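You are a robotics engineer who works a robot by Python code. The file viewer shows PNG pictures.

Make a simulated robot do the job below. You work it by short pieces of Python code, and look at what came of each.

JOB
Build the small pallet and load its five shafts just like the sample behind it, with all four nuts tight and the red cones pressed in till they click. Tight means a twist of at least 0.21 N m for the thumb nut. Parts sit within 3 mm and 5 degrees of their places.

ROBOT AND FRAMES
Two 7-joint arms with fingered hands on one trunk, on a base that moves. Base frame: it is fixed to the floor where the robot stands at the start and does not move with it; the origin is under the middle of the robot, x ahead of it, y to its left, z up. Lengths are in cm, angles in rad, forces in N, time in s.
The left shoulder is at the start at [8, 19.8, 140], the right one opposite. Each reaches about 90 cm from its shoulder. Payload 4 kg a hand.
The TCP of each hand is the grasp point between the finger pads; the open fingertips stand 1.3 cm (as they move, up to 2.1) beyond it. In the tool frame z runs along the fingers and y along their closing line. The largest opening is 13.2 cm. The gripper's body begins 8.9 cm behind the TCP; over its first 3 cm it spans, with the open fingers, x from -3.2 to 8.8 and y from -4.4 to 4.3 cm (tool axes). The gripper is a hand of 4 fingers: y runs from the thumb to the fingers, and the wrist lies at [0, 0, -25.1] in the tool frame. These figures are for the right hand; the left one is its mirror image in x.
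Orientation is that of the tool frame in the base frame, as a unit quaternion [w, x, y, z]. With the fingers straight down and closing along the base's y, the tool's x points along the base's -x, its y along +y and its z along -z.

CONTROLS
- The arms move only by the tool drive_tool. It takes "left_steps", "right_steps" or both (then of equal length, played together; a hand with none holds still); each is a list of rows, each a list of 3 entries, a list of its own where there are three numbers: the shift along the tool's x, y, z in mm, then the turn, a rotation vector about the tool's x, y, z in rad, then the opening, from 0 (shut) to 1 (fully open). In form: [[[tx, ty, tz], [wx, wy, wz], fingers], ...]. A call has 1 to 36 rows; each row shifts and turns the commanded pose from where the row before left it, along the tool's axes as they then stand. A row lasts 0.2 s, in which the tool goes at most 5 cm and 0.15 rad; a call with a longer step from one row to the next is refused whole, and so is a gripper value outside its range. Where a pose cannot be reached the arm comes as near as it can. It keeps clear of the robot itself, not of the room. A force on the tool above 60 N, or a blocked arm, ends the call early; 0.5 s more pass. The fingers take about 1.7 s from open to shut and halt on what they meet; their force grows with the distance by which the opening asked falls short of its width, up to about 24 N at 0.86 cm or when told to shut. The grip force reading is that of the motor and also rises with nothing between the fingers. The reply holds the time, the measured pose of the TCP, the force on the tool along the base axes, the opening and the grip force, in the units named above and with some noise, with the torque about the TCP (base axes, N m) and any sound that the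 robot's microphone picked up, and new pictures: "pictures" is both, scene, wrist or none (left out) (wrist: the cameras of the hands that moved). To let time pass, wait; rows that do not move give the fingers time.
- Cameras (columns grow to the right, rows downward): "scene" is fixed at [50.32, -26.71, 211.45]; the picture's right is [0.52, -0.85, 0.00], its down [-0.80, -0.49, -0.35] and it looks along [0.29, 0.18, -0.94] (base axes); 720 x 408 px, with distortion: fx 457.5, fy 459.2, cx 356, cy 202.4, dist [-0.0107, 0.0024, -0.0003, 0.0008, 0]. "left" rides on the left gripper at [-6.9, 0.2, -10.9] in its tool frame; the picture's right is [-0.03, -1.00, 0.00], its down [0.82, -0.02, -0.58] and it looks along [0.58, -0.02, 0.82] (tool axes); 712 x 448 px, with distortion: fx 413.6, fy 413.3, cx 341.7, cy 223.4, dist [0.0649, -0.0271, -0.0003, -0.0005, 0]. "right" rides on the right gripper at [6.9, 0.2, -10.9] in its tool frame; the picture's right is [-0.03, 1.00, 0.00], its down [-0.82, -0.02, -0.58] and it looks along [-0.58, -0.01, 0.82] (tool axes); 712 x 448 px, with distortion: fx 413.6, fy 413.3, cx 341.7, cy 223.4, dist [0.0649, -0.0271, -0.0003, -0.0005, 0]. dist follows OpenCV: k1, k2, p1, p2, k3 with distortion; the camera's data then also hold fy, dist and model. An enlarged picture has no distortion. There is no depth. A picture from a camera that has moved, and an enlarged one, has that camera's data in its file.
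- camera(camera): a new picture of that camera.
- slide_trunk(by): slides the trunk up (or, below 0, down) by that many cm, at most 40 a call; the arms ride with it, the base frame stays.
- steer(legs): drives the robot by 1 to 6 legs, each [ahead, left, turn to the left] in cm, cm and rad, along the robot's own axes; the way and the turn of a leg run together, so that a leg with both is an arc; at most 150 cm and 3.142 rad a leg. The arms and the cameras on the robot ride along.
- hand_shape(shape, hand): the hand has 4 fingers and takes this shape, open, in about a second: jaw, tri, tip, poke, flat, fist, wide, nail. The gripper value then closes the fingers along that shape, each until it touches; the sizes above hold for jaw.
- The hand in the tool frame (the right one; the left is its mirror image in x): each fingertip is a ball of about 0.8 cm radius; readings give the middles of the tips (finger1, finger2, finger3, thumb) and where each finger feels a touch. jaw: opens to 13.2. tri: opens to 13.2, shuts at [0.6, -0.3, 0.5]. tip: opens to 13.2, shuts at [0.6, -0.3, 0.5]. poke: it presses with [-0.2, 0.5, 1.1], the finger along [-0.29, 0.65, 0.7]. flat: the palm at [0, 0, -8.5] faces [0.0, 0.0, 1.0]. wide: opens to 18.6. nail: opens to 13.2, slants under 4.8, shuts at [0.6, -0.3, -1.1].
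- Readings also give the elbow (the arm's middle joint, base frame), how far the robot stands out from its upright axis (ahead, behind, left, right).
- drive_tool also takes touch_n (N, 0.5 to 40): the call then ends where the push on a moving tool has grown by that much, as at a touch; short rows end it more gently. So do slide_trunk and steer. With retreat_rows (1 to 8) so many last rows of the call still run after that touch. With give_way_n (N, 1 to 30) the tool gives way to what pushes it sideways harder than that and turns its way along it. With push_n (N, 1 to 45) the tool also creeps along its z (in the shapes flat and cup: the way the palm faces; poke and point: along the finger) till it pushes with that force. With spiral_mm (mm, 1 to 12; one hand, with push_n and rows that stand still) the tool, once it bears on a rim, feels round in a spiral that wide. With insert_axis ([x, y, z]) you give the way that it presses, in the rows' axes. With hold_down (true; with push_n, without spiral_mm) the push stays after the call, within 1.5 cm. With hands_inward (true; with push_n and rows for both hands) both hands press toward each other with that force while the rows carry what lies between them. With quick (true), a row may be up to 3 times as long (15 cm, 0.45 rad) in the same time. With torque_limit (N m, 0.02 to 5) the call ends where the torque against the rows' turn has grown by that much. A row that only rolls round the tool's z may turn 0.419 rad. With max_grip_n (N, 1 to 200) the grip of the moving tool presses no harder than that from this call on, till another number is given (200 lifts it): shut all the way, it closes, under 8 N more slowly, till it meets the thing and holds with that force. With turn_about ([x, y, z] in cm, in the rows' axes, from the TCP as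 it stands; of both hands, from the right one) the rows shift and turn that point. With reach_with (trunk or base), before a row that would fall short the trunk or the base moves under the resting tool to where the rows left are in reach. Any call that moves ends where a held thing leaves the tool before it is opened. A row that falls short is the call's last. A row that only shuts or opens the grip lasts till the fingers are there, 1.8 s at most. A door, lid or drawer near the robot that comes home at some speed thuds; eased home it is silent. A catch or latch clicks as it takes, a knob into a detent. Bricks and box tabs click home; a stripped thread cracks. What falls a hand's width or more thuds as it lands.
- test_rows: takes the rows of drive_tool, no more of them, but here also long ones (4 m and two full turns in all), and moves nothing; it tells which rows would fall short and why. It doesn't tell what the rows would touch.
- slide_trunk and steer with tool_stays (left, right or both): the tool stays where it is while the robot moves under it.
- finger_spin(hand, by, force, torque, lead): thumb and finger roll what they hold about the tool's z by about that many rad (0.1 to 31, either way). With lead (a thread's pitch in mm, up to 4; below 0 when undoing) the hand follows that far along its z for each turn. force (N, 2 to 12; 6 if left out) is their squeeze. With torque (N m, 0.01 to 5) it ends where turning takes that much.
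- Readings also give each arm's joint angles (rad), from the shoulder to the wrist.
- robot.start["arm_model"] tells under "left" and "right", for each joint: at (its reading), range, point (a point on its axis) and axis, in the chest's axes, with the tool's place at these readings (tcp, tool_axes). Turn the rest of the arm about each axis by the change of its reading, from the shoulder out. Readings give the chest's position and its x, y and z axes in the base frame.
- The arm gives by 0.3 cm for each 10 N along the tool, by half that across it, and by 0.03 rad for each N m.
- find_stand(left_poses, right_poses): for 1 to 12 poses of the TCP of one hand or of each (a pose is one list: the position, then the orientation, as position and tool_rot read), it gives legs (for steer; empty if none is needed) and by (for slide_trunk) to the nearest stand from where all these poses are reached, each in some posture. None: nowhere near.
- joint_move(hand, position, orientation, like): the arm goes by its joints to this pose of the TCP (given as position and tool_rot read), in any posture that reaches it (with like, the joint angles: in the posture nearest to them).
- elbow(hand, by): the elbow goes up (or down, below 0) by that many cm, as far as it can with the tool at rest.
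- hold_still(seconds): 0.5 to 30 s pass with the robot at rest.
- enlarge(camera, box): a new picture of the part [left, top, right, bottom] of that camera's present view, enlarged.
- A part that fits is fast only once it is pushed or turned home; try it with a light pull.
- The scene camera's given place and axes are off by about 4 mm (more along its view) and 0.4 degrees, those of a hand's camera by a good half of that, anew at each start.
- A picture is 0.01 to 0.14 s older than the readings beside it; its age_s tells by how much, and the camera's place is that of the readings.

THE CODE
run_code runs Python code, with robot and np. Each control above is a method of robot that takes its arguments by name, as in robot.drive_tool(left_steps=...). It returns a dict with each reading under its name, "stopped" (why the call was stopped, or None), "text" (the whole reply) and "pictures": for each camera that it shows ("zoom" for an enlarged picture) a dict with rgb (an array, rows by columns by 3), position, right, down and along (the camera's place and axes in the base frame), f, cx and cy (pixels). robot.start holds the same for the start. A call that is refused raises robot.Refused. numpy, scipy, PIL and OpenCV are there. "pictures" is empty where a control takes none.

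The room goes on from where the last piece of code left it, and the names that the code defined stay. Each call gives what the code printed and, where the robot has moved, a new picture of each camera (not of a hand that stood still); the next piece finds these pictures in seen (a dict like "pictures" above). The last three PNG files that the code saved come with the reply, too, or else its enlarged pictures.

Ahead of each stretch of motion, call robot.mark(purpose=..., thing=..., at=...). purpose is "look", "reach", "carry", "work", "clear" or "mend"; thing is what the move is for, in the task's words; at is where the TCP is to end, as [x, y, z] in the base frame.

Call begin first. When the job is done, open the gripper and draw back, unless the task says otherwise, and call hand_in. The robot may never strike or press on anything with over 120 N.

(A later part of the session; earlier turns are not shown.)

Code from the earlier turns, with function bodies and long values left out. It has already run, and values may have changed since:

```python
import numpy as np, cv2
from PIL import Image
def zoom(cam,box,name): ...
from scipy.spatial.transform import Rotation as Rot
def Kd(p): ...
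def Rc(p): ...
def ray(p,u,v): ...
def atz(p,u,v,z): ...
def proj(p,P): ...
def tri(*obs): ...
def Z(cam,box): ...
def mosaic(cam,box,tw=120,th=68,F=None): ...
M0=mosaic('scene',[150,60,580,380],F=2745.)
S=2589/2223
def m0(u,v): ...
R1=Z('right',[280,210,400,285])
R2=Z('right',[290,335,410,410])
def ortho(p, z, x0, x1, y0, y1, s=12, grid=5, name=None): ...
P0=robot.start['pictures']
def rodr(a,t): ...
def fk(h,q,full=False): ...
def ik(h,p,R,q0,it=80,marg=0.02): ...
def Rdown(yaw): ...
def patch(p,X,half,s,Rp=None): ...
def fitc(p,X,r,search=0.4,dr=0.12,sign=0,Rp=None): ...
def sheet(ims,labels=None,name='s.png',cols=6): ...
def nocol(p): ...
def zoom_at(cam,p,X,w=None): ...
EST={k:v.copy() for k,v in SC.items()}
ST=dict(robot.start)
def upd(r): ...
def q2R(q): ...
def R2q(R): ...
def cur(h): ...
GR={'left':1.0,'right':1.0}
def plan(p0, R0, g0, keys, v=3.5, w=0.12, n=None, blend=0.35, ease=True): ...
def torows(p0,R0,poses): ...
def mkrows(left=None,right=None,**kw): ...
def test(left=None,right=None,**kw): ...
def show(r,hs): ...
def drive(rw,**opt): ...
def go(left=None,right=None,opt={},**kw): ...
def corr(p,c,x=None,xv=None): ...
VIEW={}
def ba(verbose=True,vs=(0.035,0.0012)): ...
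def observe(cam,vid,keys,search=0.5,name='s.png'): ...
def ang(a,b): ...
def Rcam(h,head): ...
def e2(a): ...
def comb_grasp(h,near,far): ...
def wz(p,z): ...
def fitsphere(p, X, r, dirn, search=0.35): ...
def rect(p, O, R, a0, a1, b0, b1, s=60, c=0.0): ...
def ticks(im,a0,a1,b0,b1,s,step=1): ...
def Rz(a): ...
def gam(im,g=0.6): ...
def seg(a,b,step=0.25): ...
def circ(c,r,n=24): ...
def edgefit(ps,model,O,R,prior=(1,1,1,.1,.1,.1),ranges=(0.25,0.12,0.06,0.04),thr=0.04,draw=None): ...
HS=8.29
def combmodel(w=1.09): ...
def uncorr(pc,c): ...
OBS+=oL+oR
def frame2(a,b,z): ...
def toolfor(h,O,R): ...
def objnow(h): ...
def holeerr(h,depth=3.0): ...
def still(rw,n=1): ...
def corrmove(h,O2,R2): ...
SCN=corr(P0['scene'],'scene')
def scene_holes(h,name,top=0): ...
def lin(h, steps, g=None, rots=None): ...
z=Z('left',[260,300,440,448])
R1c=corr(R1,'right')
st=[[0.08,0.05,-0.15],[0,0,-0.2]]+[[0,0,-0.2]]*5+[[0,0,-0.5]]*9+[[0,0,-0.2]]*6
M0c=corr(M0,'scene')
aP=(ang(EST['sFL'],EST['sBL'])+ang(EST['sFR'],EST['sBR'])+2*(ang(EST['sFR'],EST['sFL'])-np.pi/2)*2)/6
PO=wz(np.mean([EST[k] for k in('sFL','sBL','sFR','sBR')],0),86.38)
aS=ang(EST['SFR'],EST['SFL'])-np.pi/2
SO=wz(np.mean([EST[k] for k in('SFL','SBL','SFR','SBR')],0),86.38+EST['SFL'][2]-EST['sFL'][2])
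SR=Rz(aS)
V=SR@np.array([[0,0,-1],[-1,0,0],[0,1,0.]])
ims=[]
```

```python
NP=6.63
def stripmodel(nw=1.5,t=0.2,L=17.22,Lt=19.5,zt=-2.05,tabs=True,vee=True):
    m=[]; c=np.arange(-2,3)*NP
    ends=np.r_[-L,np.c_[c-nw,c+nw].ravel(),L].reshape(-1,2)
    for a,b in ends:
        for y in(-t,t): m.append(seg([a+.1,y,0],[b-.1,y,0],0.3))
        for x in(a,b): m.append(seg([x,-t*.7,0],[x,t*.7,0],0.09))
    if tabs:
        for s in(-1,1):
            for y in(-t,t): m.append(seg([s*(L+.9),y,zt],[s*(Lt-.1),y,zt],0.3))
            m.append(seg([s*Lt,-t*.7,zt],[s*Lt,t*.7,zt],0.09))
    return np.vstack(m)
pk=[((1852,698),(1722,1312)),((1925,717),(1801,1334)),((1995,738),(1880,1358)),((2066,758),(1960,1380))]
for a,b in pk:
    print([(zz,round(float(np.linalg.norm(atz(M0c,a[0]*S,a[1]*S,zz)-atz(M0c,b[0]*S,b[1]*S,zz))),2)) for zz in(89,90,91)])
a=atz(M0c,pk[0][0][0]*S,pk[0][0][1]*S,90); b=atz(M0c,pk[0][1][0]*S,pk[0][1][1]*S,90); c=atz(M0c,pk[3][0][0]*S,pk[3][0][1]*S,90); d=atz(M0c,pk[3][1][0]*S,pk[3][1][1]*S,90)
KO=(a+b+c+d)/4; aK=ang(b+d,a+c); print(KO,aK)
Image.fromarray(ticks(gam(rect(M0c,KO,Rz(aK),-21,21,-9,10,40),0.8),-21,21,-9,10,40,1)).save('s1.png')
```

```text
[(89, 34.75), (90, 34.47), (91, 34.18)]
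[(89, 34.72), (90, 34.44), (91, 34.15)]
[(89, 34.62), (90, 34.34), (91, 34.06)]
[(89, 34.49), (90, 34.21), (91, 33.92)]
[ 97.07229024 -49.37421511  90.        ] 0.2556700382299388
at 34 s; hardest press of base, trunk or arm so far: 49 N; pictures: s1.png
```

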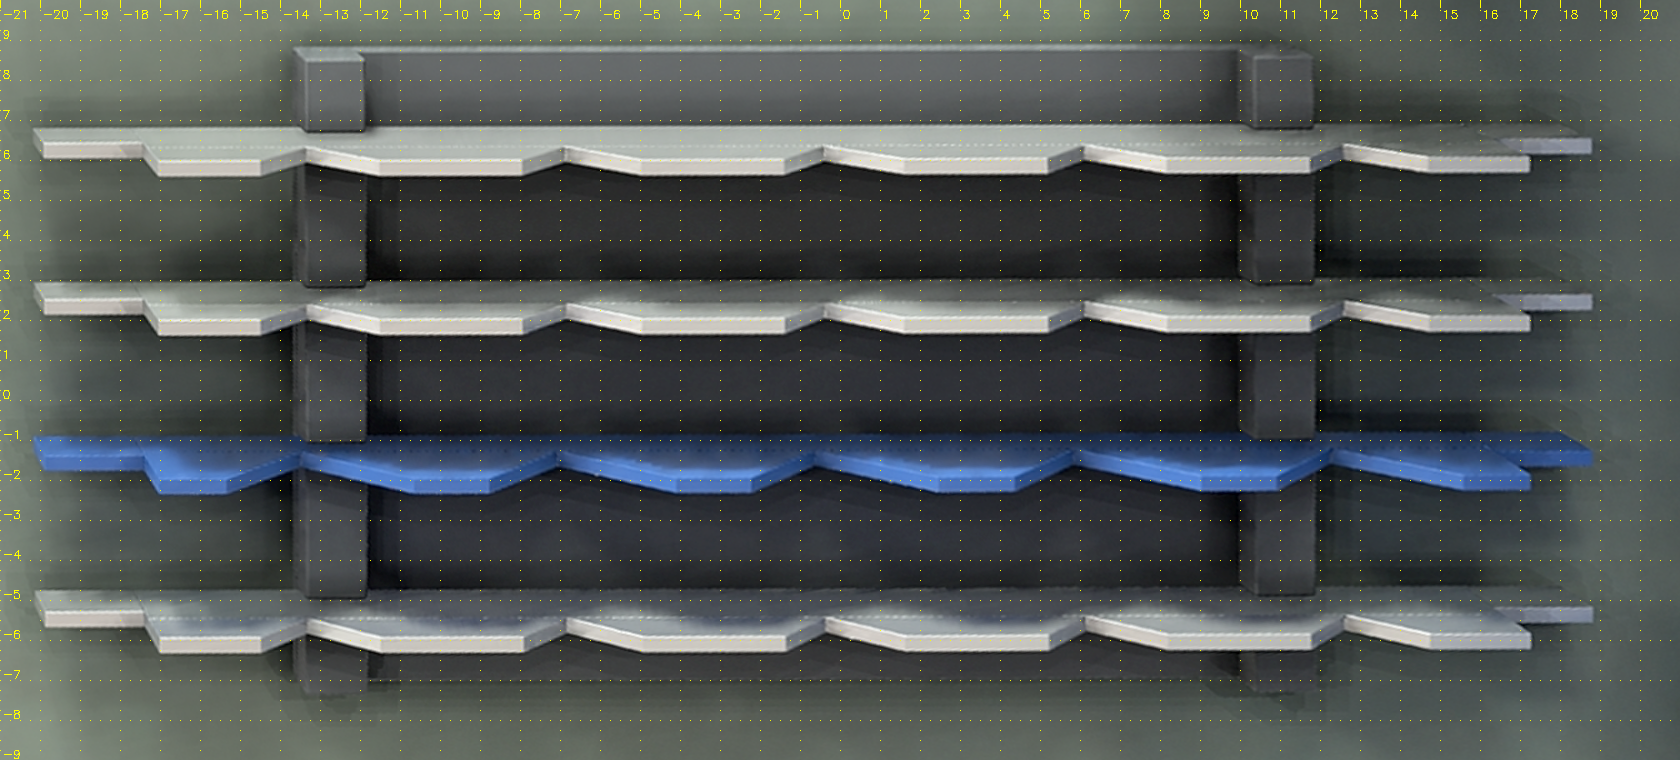

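```python
SMg=stripmodel(1.5); SMb=stripmodel(2.35)
STR=[]
for i,yy in enumerate((5.8,1.83,-2.13,-6.1)):
    X=KO+Rz(aK)@[0.13,yy,0]; u,v=proj(M0c,X)[0]; X=atz(M0c,u,v,89.35)
    O,R=edgefit([M0c],SMb if i==2 else SMg,X,Rz(aK+0.0025),prior=(1,1,.5,.002,.002,.05),ranges=(0.12,0.08,0.06),draw='s1.png' if i==2 else ('s2.png' if i==0 else None))
    STR.append((O,np.arctan2(R[1,0],R[0,0]))); print(O.round(2),round(STR[-1][1],4))
def ride(P,R,frm,to):
    D=Rz(to[2]-frm[2]); return wz(to,0)+D@(np.array(P)-wz(frm,0)),D@R
S1=np.array(ST['robot x, y, heading']); S2=np.array([31.5,-16.3,0.3])
pre,Rpre=ride(wz(STR[0][0],97),Rcam('right',STR[0][1]+np.pi),S2,S1); print(pre)
pl,_=cur('left');pr,_=cur('right')
abL=ang(EST['bL1'],EST['bL3'])
kl=[(wz(pl,95),None,0.28),(wz(EST['bL2'],97),Rcam('left',abL),0.30)]
kr=[(wz(pr,95),None,0.26),([76,-25,97.5],Rcam('right',-1.4),0.2),(pre,Rpre,0.15)]
GRs=dict(GR); GR['left']=GR['right']=0.26
test(kl,kr,w=0.14); GR.update(GRs)
```

```text
edgefit n 168 med 0.0155 dx [ 0.133 -0.052 -0.479] [-0.0001  0.0037 -0.0009]
[ 96.12 -43.84  88.87] 0.2573
edgefit n 169 med 0.0136 dx [ 0.154 -0.083 -0.503] [-0.      0.0002  0.0005]
[ 97.15 -47.72  88.85] 0.2587
edgefit n 102 med 0.0142 dx [ 0.176 -0.143 -0.542] [0.0003 0.0001 0.0016]
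[ 98.2  -51.63  88.81] 0.2598
edgefit n 169 med 0.0152 dx [ 0.067 -0.009 -0.149] [-0.0002  0.0091 -0.0024]
[ 99.07 -55.39  89.2 ] 0.2558
[ 80.89233886 -43.65893015  97.        ]
28 rows: every row is in reach
left fingertips at the last pose, as now bent (base frame): [[68.5, 27.2, 96.4], [64.9, 27.0, 96.4], [65.1, 23.8, 96.4], [68.7, 24.2, 96.5]]
right fingertips at the last pose, as now bent (base frame): [[79.1, -41.9, 96.5], [82.7, -42.0, 96.5], [82.6, -45.1, 96.6], [79.0, -45.0, 96.5]]
at 34 s; hardest press of base, trunk or arm so far: 49 N; pictures: scene, s2.png, s1.png
```

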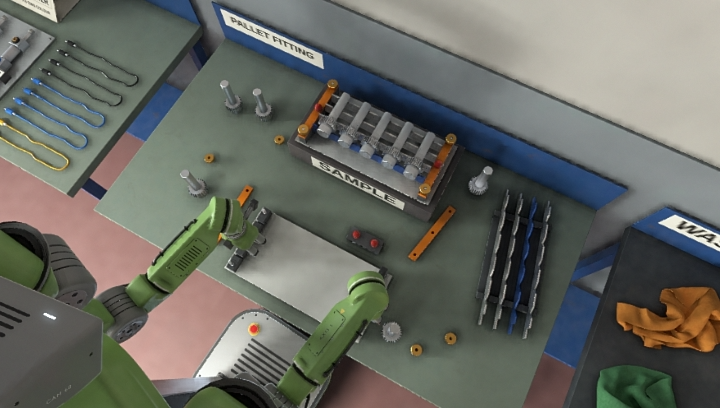

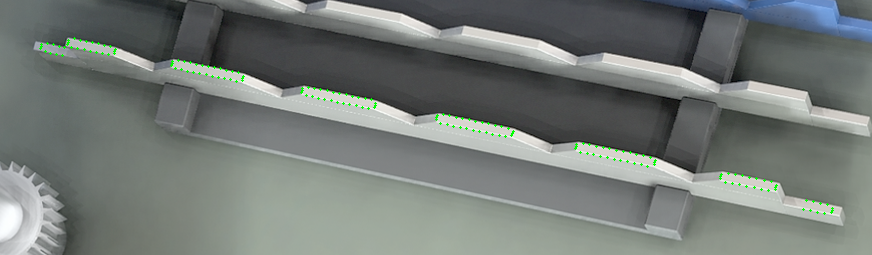

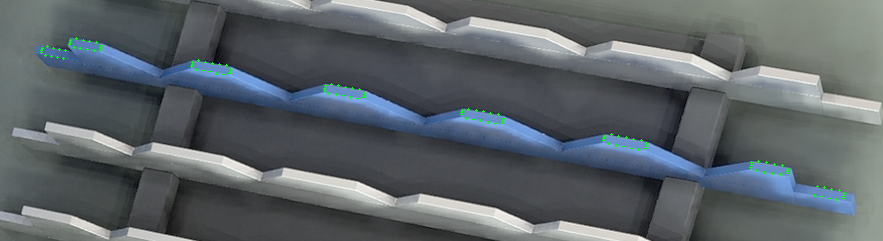

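```python
robot.mark(purpose="clear",thing="the two combs",at=[float(x) for x in wz(pr,95)])
Z0=[[0,0,0],[0,0,0]]
r=drive({'left_steps':[Z0+[0.26]],'right_steps':[Z0+[0.26]]})
robot.mark(purpose="reach",thing="first grey strip in the rack",at=[float(x) for x in wz(STR[0][0],97)])
r=go(kl,kr,w=0.14)
```

```text
stopped: None | t 34.9
  left [62.66 15.82 88.02] yaw -3.0957 z [ 0.0197  0.0125 -0.9997] F [0.2, -0.2, 1.0] T [-0.01, -0.02, -0.02] gap 3.51 grip 0.0 q [-0.232, -0.675, 0.908, 1.548, 2.347, 2.199, -2.072]
  right [ 64.92 -21.04  88.06] yaw 0.0600 z [ 0.0139  0.0044 -0.9999] F [0.2, -0.1, 0.1] T [0.06, 0.0, -0.01] gap 3.59 grip 0.1 q [0.119, -0.782, 1.223, 1.243, 2.456, 2.054, -2.44]
  > left_mean force: [0.87, -0.47, -0.11]
  > right_mean force: [0.13, -0.24, 0.18]
  > left joints allow a turn about the tool's z of: [1.047, -5.236]
  > right joints allow a turn about the tool's z of: [5.585, -0.524]
  > hardest press of base, trunk or arm so far: 49 N
  > stops so far: 1
stopped: None | t 41.5
  left [66.79 25.48 96.92] yaw -3.0836 z [ 0.0019  0.0021 -1.    ] F [-0.3, -0.1, -0.3] T [-0.01, -0.01, 0.02] gap 3.99 grip 0.0 q [0.117, -0.712, 1.318, 1.307, 2.187, 2.459, -2.581]
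  right [ 80.88 -43.83  96.98] yaw 3.0996 z [ 0.002 -0.    -1.   ] F [-0.5, 0.3, 0.1] T [0.03, 0.04, -0.01] gap 2.11 grip 0.1 q [0.52, 0.417, 0.461, 0.998, 2.241, 2.393, 0.188]
  > left joints allow a turn about the tool's z of: [0.349, -5.934]
  > right joints allow a turn about the tool's z of: [2.793, -3.316]
  > hardest press of base, trunk or arm so far: 49 N
  > stops so far: 1
at 42 s; hardest press of base, trunk or arm so far: 49 N; pictures: scene, right, left
```

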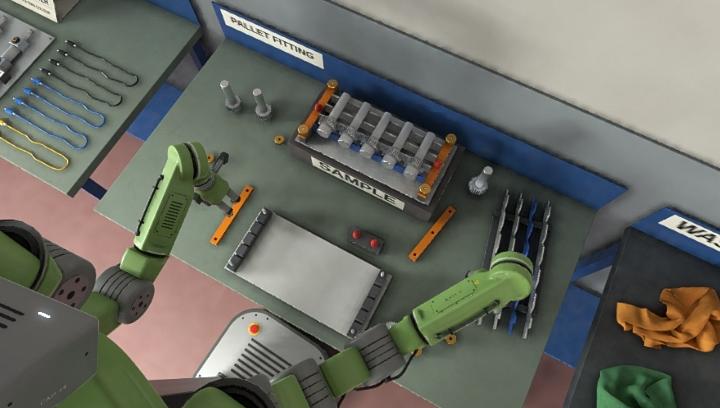

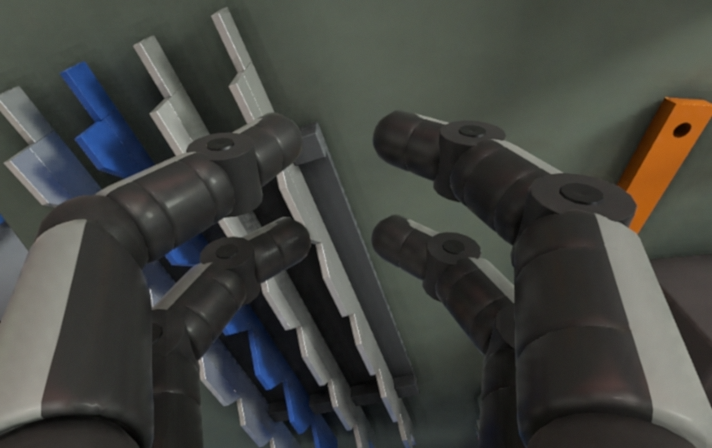

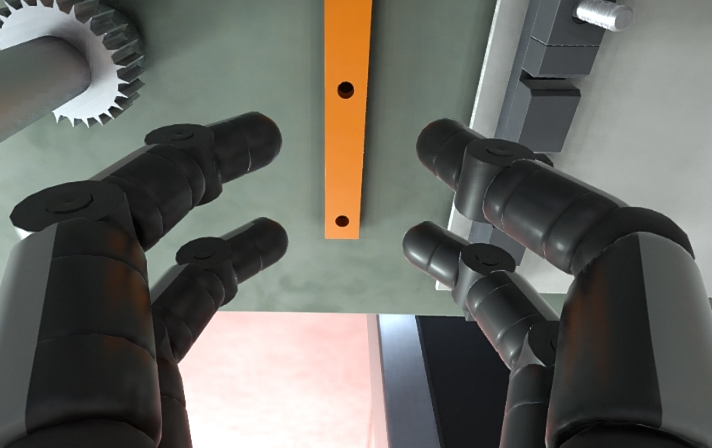

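```python
oL=observe('left','l7',['bL1','bL2','sBL'],search=0.3,name='s1.png')
oR=observe('right','r7',['bR1'],search=0.3,name='s2.png')
oS=observe('scene','s1',['sFL','sBL','sFR','sBR'],search=0.2,name='s3.png')
M1=mosaic('scene',[215,195,405,350],F=2745.)
H7=mosaic('right',[0,0,440,448],tw=236,th=149)
```

```text
bL1 [58.81 24.83 86.21] [ 0.12 -0.06  0.  ] 0.443
bL2 [67.06 25.38 86.21] [ 0.09 -0.05  0.  ] 0.444
sBL [71.94 16.36 91.99] [ 0.09 -0.01  0.  ] 0.294
bR1 [ 84.41 -25.24  86.21] [ 0.02 -0.15  0.  ] 0.44
sFL [55.29 15.34 92.01] [-0.02  0.01  0.  ] 0.294
sBL [71.82 16.36 91.99] [-0.04 -0.01  0.  ] 0.289
sFR [ 57.56 -21.41  91.99] [-0.02  0.09  0.  ] 0.323
sBR [ 74.1  -20.48  92.  ] [-0.01 -0.    0.  ] 0.294
at 42 s; hardest press of base, trunk or arm so far: 49 N; pictures: s1.png, s2.png, s3.png
```

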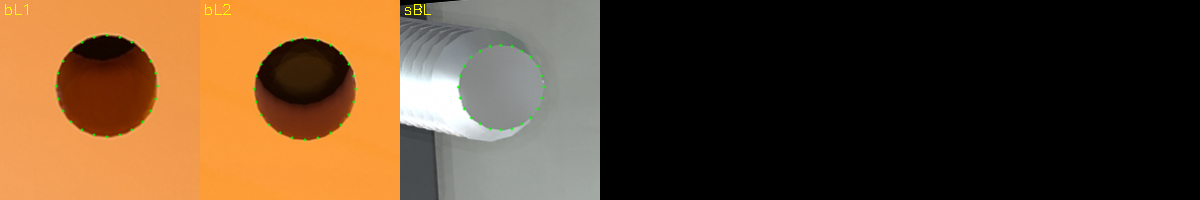

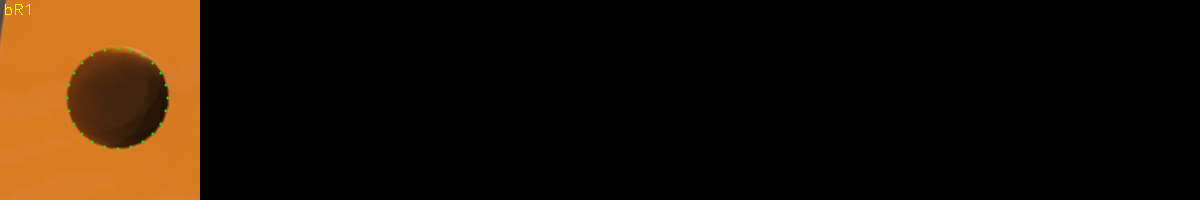

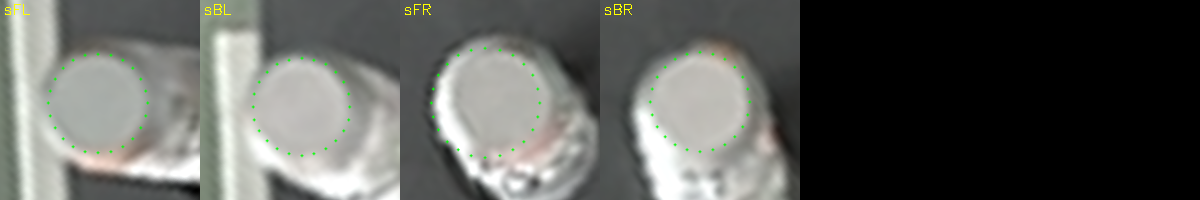

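```python
OBS+=oL+oR
ba(False,vs=(0.06,0.0012))
M0c=corr(M0,'scene'); M1c=corr(M1,'scene'); H7c=corr(H7,'right',xv=VIEW['r7']); SCN=corr(P0['scene'],'scene')
aP=(ang(EST['sFL'],EST['sBL'])+ang(EST['sFR'],EST['sBR'])+2*(ang(EST['sFR'],EST['sFL'])-np.pi/2)*2)/6
ZS=np.mean([EST[k][2] for k in('sFL','sBL','sFR','sBR')]); print('stud top',ZS)
PO=wz(np.mean([EST[k] for k in('sFL','sBL','sFR','sBR')],0),ZS-5.62); PR=Rz(aP); HW=np.linalg.norm(EST['sFL']-EST['sFR'])/2; print(PO,aP,HW)
ims=[]
for s in(1,-1):
    ims.append(ticks(gam(rect(M1c,PO+PR@[0,s*HW,3.0],PR,-11,11,-1.8,1.8,70)),-11,11,-1.8,1.8,70))
Image.fromarray(np.vstack(ims)).save('s1.png')
ims=[]
O,a=STR[0]
for zz in (89.3,):
    for p in (M0c,H7c):
        u,v=proj(M0c,O)[0]; X=atz(M0c,u,v,zz)
        ims.append(ticks(gam(rect(p,X,Rz(a),-22,22,-5,2,38),0.8),-22,22,-5,2,38))
Image.fromarray(np.vstack(ims)).save('s2.png')
```

```text
scene [0.273 0.254 0.468] [0.0052 0.0021 0.0054] sd [0.2  0.27 0.23]
left [-0.204  0.062 -0.039] [-0.0048  0.0002  0.0015] sd [0.07 0.13 0.17]
right [-0.002  0.028 -0.041] [-0.002  -0.0033  0.0016] sd [0.04 0.13 0.17]
cost 9.6 n 67 worst [('kL', 's0', np.float64(0.02)), ('cA1', 's0', np.float64(0.016)), ('h1', 's0', np.float64(0.016)), ('kR', 's0', np.float64(0.015)), ('n3', 's0', np.float64(0.014)), ('bR2', 's0', np.float64(0.014))]
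stud top 91.97056589208093
[64.70845764 -2.58113986 86.35056589] 0.06124446039688291 18.459456996002327
at 42 s; hardest press of base, trunk or arm so far: 49 N; pictures: s1.png, s2.png
```

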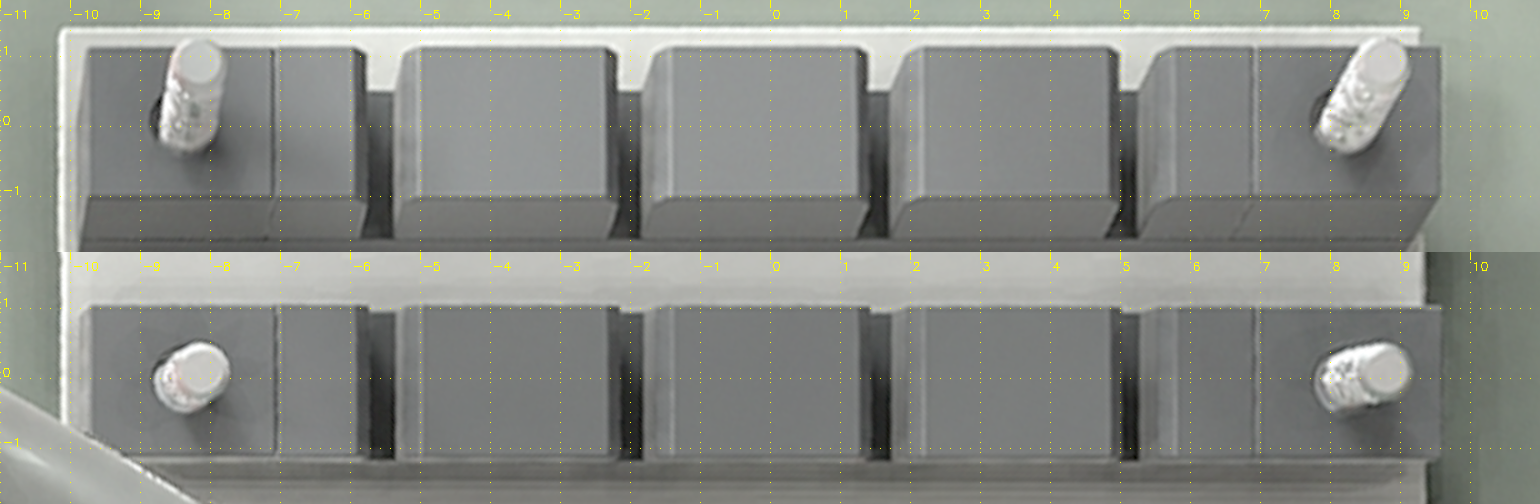

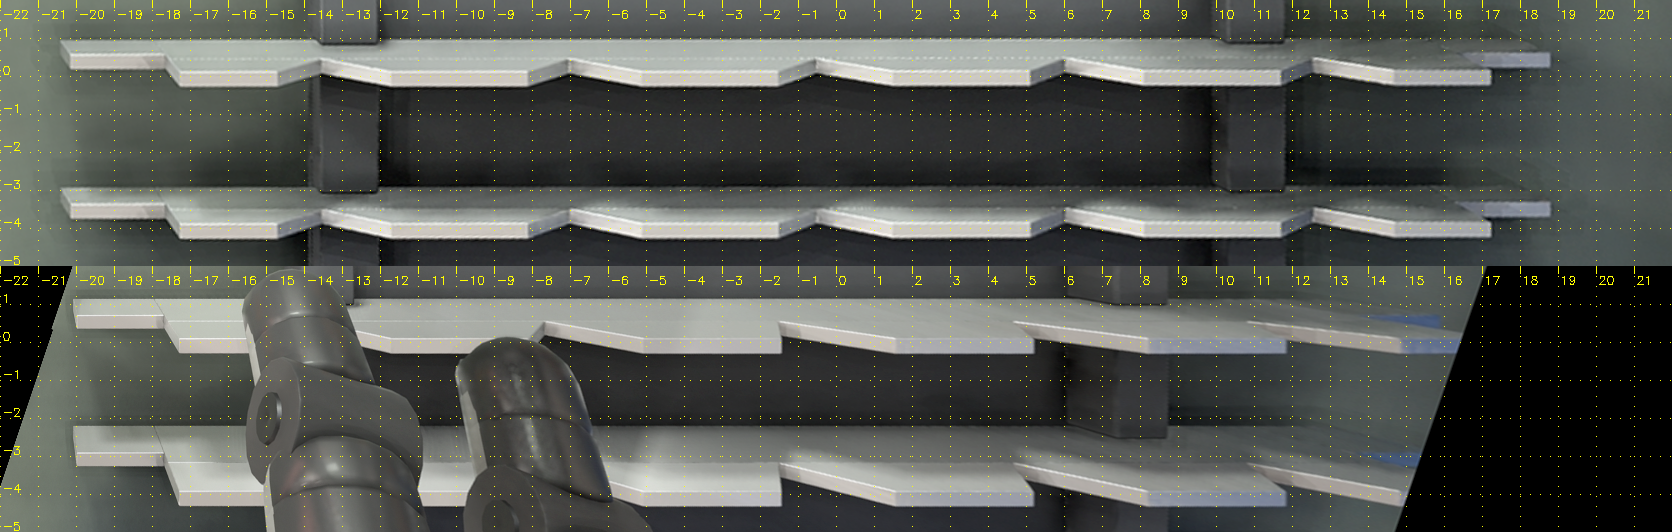

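```python
NP=6.6
SMg=stripmodel(1.53,0.2,17.23,19.8,-2.1); SMb=stripmodel(2.37,0.2,17.23,19.8,-2.1)
for i in range(4):
    O,a=STR[i]; u,v=proj(M0c,O)[0]; X=atz(M0c,u,v,89.32)
    O,R=edgefit([M0c],SMb if i==2 else SMg,X+Rz(a)@[0,-0.06,0],Rz(a),prior=(1,1,.01,.002,.001,.05),ranges=(0.12,0.08,0.06))
    STR[i]=(O,np.arctan2(R[1,0],R[0,0])); print(O.round(2),round(STR[i][1],4))
def legto(to):
    b=np.array(ST['robot x, y, heading']); d=(Rz(-b[2])@wz(np.array(to)-b,0))[:2]; th=to[2]-b[2]
    if abs(th)>1e-3: d=np.linalg.solve(np.array([[np.sin(th),np.cos(th)-1],[1-np.cos(th),np.sin(th)]])/th,d)
    return [float(d[0]),float(d[1]),float(th)]
lg=legto(S2); print(lg)
r=upd(robot.steer(legs=[lg],tool_stays='left')); show(r,['left','right']); print(ST['robot x, y, heading'],ST['chest position'])
```

```text
edgefit n 176 med 0.0175 dx [-0.014  0.019  0.   ] [-0.0057 -0.0001  0.0006]
[ 95.95 -43.82  89.32] 0.2579
edgefit n 177 med 0.0163 dx [-0.017  0.017  0.001] [-0.0064 -0.0001 -0.0002]
[ 96.97 -47.69  89.32] 0.2584
edgefit n 107 med 0.012 dx [-0.011  0.015 -0.   ] [ 0.0001  0.0001 -0.0009]
[ 98.   -51.57  89.32] 0.2589
edgefit n 176 med 0.0168 dx [-0.011  0.011  0.   ] [-0.0099  0.0002  0.0027]
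[ 99.02 -55.41  89.32] 0.2585
[1.3753272504096397, -18.62974041322761, 0.302]
stopped: None | t 42.7
  left [66.9  25.5  96.98] yaw -3.0796 z [ 0.0019  0.0021 -1.    ] F [-0.3, -1.3, -1.0] T [0.0, -0.01, 0.01] gap 3.99 grip 0.2 q [0.124, -0.705, 1.321, 1.295, 2.187, 2.459, -2.597]
  right [ 81.34 -43.78  97.17] yaw 3.1116 z [ 0.004   0.0019 -1.    ] F [-0.3, -0.3, 0.2] T [-0.02, 0.04, 0.0] gap 2.11 grip 0.1 q [0.52, 0.417, 0.461, 0.998, 2.241, 2.391, 0.188]
  > hardest press of base, trunk or arm so far: 49 N
  > stops so far: 1
  > cut short: leg 1
[27.34, 1.29, 0.012] [27.53, 1.45, 139.81]
at 43 s; hardest press of base, trunk or arm so far: 49 N; pictures: scene, right
```

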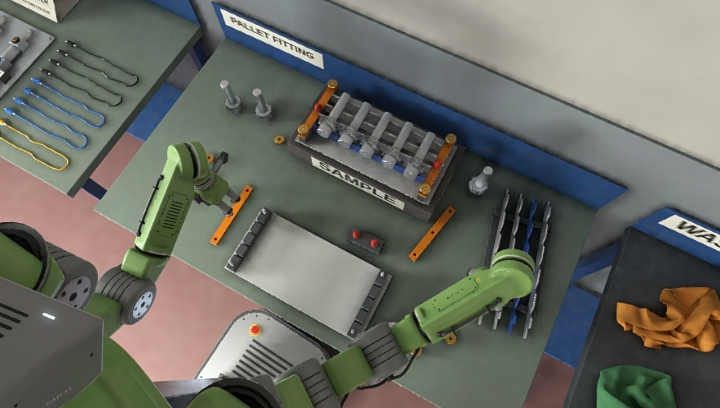

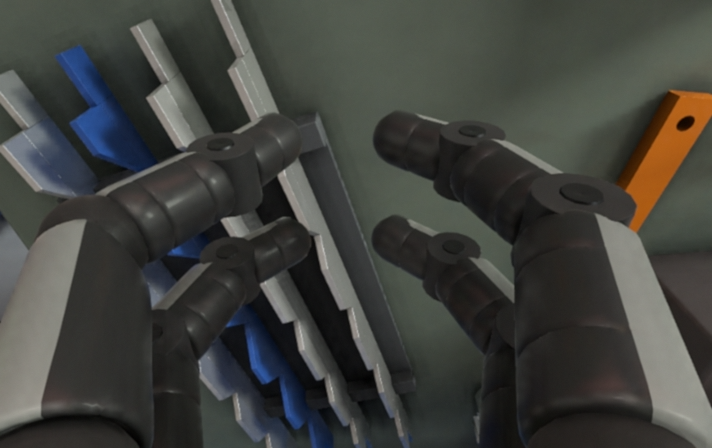

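```python
lg=legto(S2); print(lg)
r=upd(robot.steer(legs=[lg])); show(r,['left','right']); print(ST['robot x, y, heading'],ST['chest position'])
```

```text
[1.3813289087632825, -18.08516717781523, 0.288]
stopped: None | t 45.5
  left [62.44 18.73 97.04] yaw -2.7899 z [-0.0027  0.0036 -1.    ] F [0.4, 0.3, 0.1] T [0.0, -0.04, 0.0] gap 3.99 grip 0.1 q [0.124, -0.649, 1.232, 1.372, 2.115, 2.552, -2.667]
  right [ 96.06 -43.67  96.93] yaw -2.8830 z [-5.e-04  4.e-03 -1.e+00] F [-0.3, 0.5, -0.6] T [0.01, -0.02, -0.03] gap 2.09 grip 0.1 q [0.52, 0.394, 0.525, 0.949, 2.25, 2.379, 0.197]
  > hardest press of base, trunk or arm so far: 49 N
  > stops so far: 1
[31.48, -15.88, 0.303] [31.61, -15.66, 139.37]
at 46 s; hardest press of base, trunk or arm so far: 49 N; pictures: scene, right, left
```

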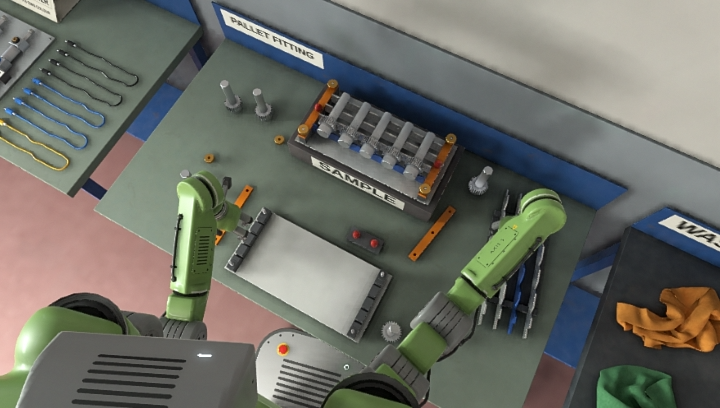

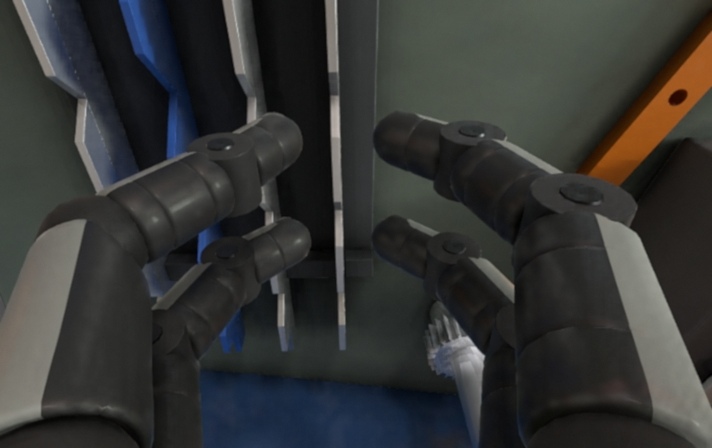

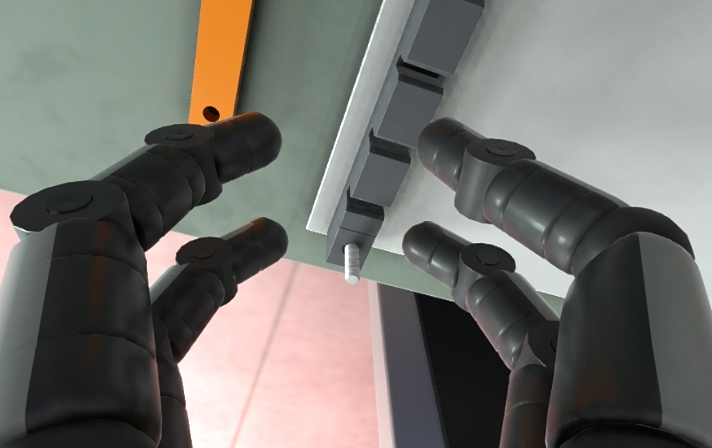

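```python
robot.mark(purpose="reach",thing="first grey strip in the rack",at=[float(x) for x in wz(STR[0][0],88.6)])
r=go([([67.5,19.5,101],Rcam('left',0.35),None)],[(wz(STR[0][0],88.62),Rcam('right',STR[0][1]+np.pi),0.125)],v=2.2)
```

```text
stopped: None | t 47.2
  left [ 67.18  19.55 101.12] yaw -2.7899 z [-3.e-04  2.e-03 -1.e+00] F [-0.1, 1.5, 0.1] T [0.0, 0.01, 0.06] gap 3.99 grip 0.1 q [0.089, -0.499, 1.375, 1.117, 2.044, 2.639, -2.705]
  right [ 95.95 -43.75  88.89] yaw -2.8830 z [-3.e-04  2.e-03 -1.e+00] F [-0.5, -0.2, 0.2] T [0.01, -0.02, 0.01] gap 1.61 grip 0.1 q [0.524, 0.456, 0.298, 0.911, 2.459, 2.044, 0.403]
  > left joints allow a turn about the tool's z of: [0.349, -5.76]
  > right joints allow a turn about the tool's z of: [2.618, -3.491]
  > hardest press of base, trunk or arm so far: 49 N
  > stops so far: 1
at 47 s; hardest press of base, trunk or arm so far: 49 N; pictures: scene, right, left
```

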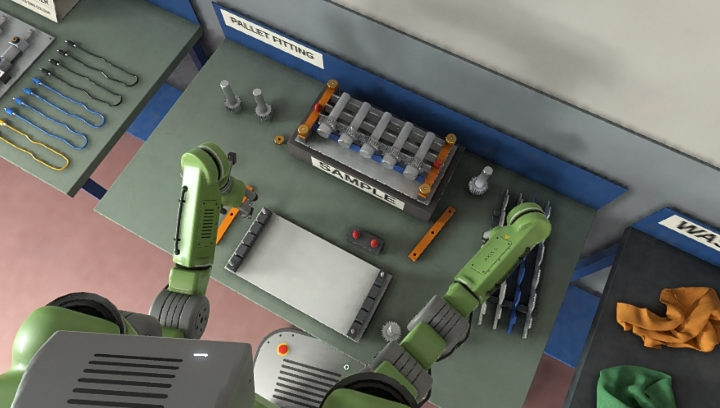

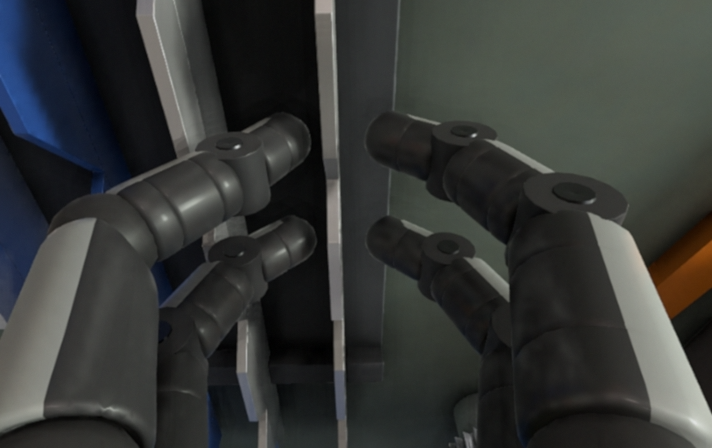

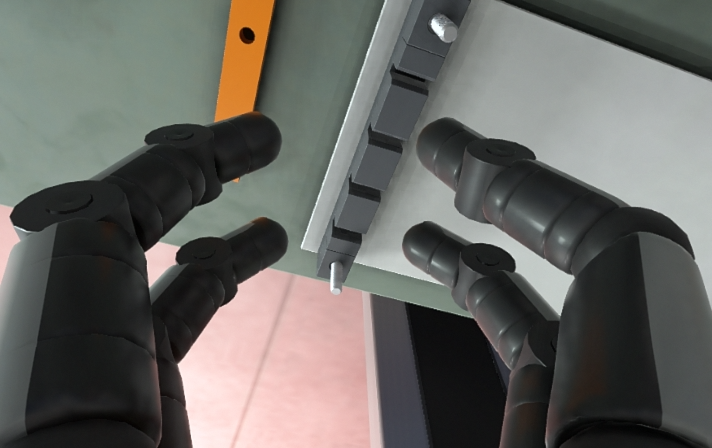

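```python
r=drive({'right_steps':[[[0,-1.0,3.0],[0,0,0],0.125],Z0+[0.0]]})
SLX=[-5.4,-1.8,1.8,5.4]
def slotO(i,ztop): return wz(PO+PR@[SLX[i]-0.04,0,0],ztop)
def strip_path(i,p0,head0):
    hp=aP+1.5*np.pi; t=slotO(i,0)
    return [(wz(p0,94.3),None,0),([81,-42,96.5],Rcam('right',head0+0.45),0),([76,-22,96.5],Rcam('right',hp-0.15),0),(wz(t+[2,0,0],96.3),Rcam('right',hp),0),(wz(t,95.6),None,0),(wz(t,93.1),None,0)]
def strip_clear(keys):
    ps=plan(*cur('right'),0,keys,v=1,w=0.03); s=np.linspace(-19.8,19.8,80); m={}
    for p,R,g in ps:
        P=p+s[:,None]*R[:,0]
        for k in('h1','h2'): m[k]=min(m.get(k,99),np.linalg.norm(P[:,:2]-EST[k][:2],axis=1).min()-1.2)
        Q=(P-SO)@SR; d=np.hypot(np.maximum(np.abs(Q[:,0])-11.5,0),np.maximum(np.abs(Q[:,1])-22.7,0)); m['sample']=min(m.get('sample',99),d.min())
        if p[2]-3.1<92.3:
            for k in('sFL','sBL','sFR','sBR'): m[k]=min(m.get(k,99),np.linalg.norm(P[:,:2]-EST[k][:2],axis=1).min()-0.6)
    print({k:round(float(v),1) for k,v in m.items()})
ks=strip_path(3,cur('right')[0],STR[0][1]+np.pi); strip_clear(ks); test(None,ks,v=3)
```

```text
stopped: None | t 49.0
  right [ 95.99 -43.71  88.49] yaw -2.8830 z [-3.e-04  2.e-03 -1.e+00] F [0.5, 0.2, -1.7] T [0.01, 0.02, 0.02] gap 0.0 grip 23.6 q [0.527, 0.461, 0.288, 0.904, 2.468, 2.026, 0.41]
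  > right_touch: [[1.82, 0.14, 0.51], [-1.78, 0.26, 0.34], [-1.83, -0.2, 0.46], [1.84, -0.23, 0.51]]
  > right joints allow a turn about the tool's z of: [2.618, -3.491]
  > hardest press of base, trunk or arm so far: 49 N
  > stops so far: 1
{'h1': 9.7, 'h2': 3.7, 'sample': 1.3, 'sFL': 13.0, 'sBL': 2.3, 'sFR': 13.1, 'sBR': 2.3}
25 rows: every row is in reach
right fingertips at the last pose, as now bent (base frame): [[69.5, -4.0, 92.3], [69.3, -0.4, 92.3], [70.6, -0.4, 92.3], [70.8, -4.0, 92.4]]
at 49 s; hardest press of base, trunk or arm so far: 49 N; pictures: scene, right
```

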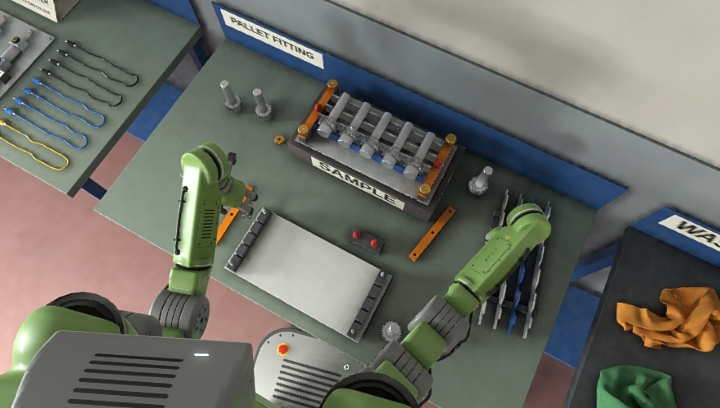

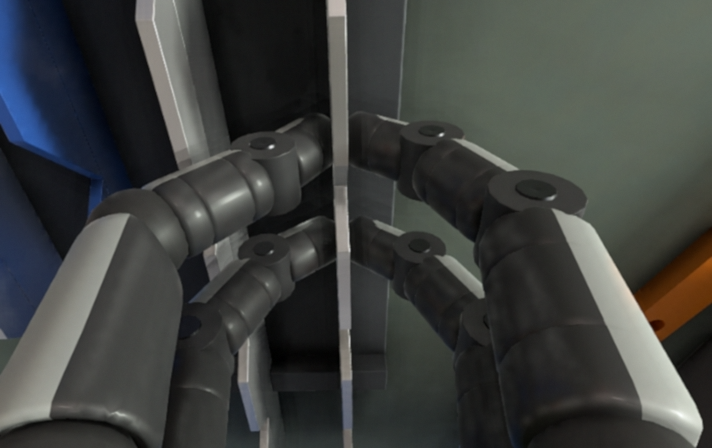

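```python
def strip_path(i,p0,head0):
    hp=aP+1.5*np.pi; t=slotO(i,0); dz=p0[2]-88.55
    return [(wz(p0,94.6),None,0),([81,-44,96.5],Rcam('right',head0+0.2),0),([75,-36,96.5],Rcam('right',head0+0.9),0),([75,-16,96.5],Rcam('right',hp),0),(wz(t+[1.5,-1,0],96.3),None,0),(wz(t,95.6),None,0),(wz(t,93.2+dz),None,0)]
PG=cur('right')[0]
ks=strip_path(3,PG,STR[0][1]+np.pi); strip_clear(ks); test(None,ks,v=3.2,w=0.13)
robot.mark(purpose="carry",thing="first grey strip, into the rear slots",at=[float(x) for x in slotO(3,90.6)])
r=drive(still(mkrows(None,ks,v=3.2,w=0.13),2))
```

```text
{'h1': 10.1, 'h2': 5.6, 'sample': 3.6, 'sFL': 13.0, 'sBL': 2.3, 'sFR': 13.1, 'sBR': 2.3}
26 rows: every row is in reach
right fingertips at the last pose, as now bent (base frame): [[69.5, -4.0, 92.4], [69.3, -0.5, 92.3], [70.6, -0.4, 92.4], [70.8, -4.0, 92.5]]
stopped: None | t 55.2
  right [70.1  -2.42 92.91] yaw -1.5071 z [ 0.003  -0.0056 -1.    ] F [-0.2, -0.1, -4.1] T [0.01, -0.01, -0.01] gap 0.0 grip 23.7 q [-0.572, -0.187, 0.749, 1.361, 2.162, 2.484, -0.166]
  > left_mean force: [0.08, 0.06, -0.16]
  > right_mean force: [-0.11, -0.02, -4.17]
  > right_touch: [[1.77, 0.24, 0.48], [-1.74, 0.25, 0.36], [-1.84, -0.19, 0.53], [1.75, -0.13, 0.53]]
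  > right joints allow a turn about the tool's z of: [3.316, -3.142]
  > hardest press of base, trunk or arm so far: 49 N
  > stops so far: 1
at 55 s; hardest press of base, trunk or arm so far: 49 N; pictures: scene, right
```

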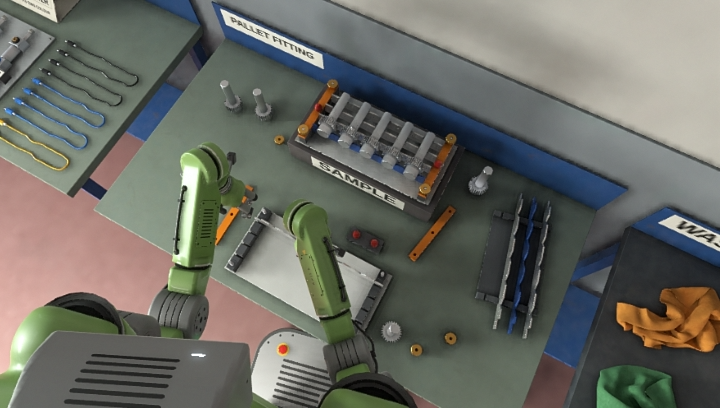

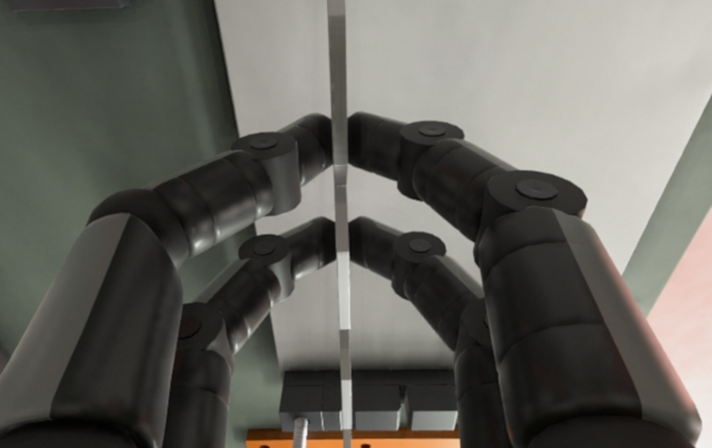

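```python
CMt=combmodel()
CMt=CMt[np.abs(np.hypot(np.abs(CMt[:,0])-HS,CMt[:,1])-0.45)>0.02]
COMB={}
for s in(1,-1):
    COMB[s]=edgefit([M1c],CMt,PO+PR@[0,s*HW,3.0],PR,prior=(.3,.3,.005,.001,.001,.02),ranges=(0.12,0.08,0.06))
def regview(p,s):
    O,R=edgefit([p],CMt,*COMB[s],prior=(.15,.15,.1,.001,.001,.003),ranges=(0.25,0.12,0.06))
    D=COMB[s][1]@R.T; q=dict(p); C=Rc(p)@D.T
    q.update(position=COMB[s][0]+D@(p['position']-O),right=C[0],down=C[1],along=C[2]); return q
def strip_views(i,ztop):
    t=slotO(i,ztop-1)
    zs=[corr(zoom_at('scene',SCN,t+PR@[0,s*15,0]),'scene') for s in(1,-1)]
    pl=corr(robot.camera(camera='left')['pictures']['left'],'left')
    zl=corr(zoom_at('left',pl,t+PR@[0,16.5,-1],w=236),'left')
    return zs,regview(zl,1)
RS=PR@Rz(np.pi/2)
def strip_fit(i,model,O,R,name='s1.png'):
    zs,zl=strip_views(i,O[2])
    m=model[np.abs(model[:,0])>8]
    O,R=edgefit(zs,m,O,R,prior=(.5,.5,.1,.02,.005,.02),ranges=(0.3,0.15,0.08))
    O,R=edgefit(zs+[zl],m,O,R,prior=(.5,.5,.2,.03,.01,.02),ranges=(0.15,0.08,0.05))
    ims=[]
    for p in zs+[zl]:
        im=gam(p['rgb'],0.8).copy()
        for u,v in proj(p,O+m[:,:3]@R.T): cv2.circle(im,(int(round(u)),int(round(v))),1,(0,255,0),-1)
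        ims.append(cv2.resize(im,(720,411)))
    sheet(ims,name=name,cols=2)
    for s in(1,-1):
        E=O+R@[s*18.5,0,-3.75]; q=COMB[s][1].T@(E-COMB[s][0]); print('end',s,'x off slot %.3f'%(q[0]-SLX[i]),'bottom above comb top %.2f'%q[2])
    print('centre',(PR.T@(O-PO)).round(3),'rot',Rot.from_matrix(RS.T@R).as_rotvec().round(4))
    return O,R
def strip_guess(pg):
    p,R=cur('right'); return p+R@[0,0,-(89.32-pg[2])],R@np.diag([-1,1,-1.])
Os,Rs_=strip_fit(3,SMg,*strip_guess(PG))
```

```text
edgefit n 166 med 0.0149 dx [ 0.129  0.439 -1.041] [-0.0003 -0.0001 -0.0005]
edgefit n 164 med 0.0107 dx [ 0.016 -0.059  0.   ] [ 0.      0.     -0.0016]
edgefit n 41 med 0.0016 dx [-0.021  0.026  0.312] [-0.     -0.      0.0001]
edgefit n 121 med 0.0138 dx [-0.112  0.095 -0.014] [-0.0246 -0.002  -0.001 ]
edgefit n 157 med 0.0149 dx [ 0.005 -0.008 -0.068] [-0.0035 -0.0025  0.0003]
end 1 x off slot -0.143 bottom above comb top 1.58
end -1 x off slot 0.037 bottom above comb top 0.58
centre [ 5.304 -0.272  7.308] rot [-0.0308  0.0012  0.0018]
at 55 s; hardest press of base, trunk or arm so far: 49 N; pictures: s1.png
```

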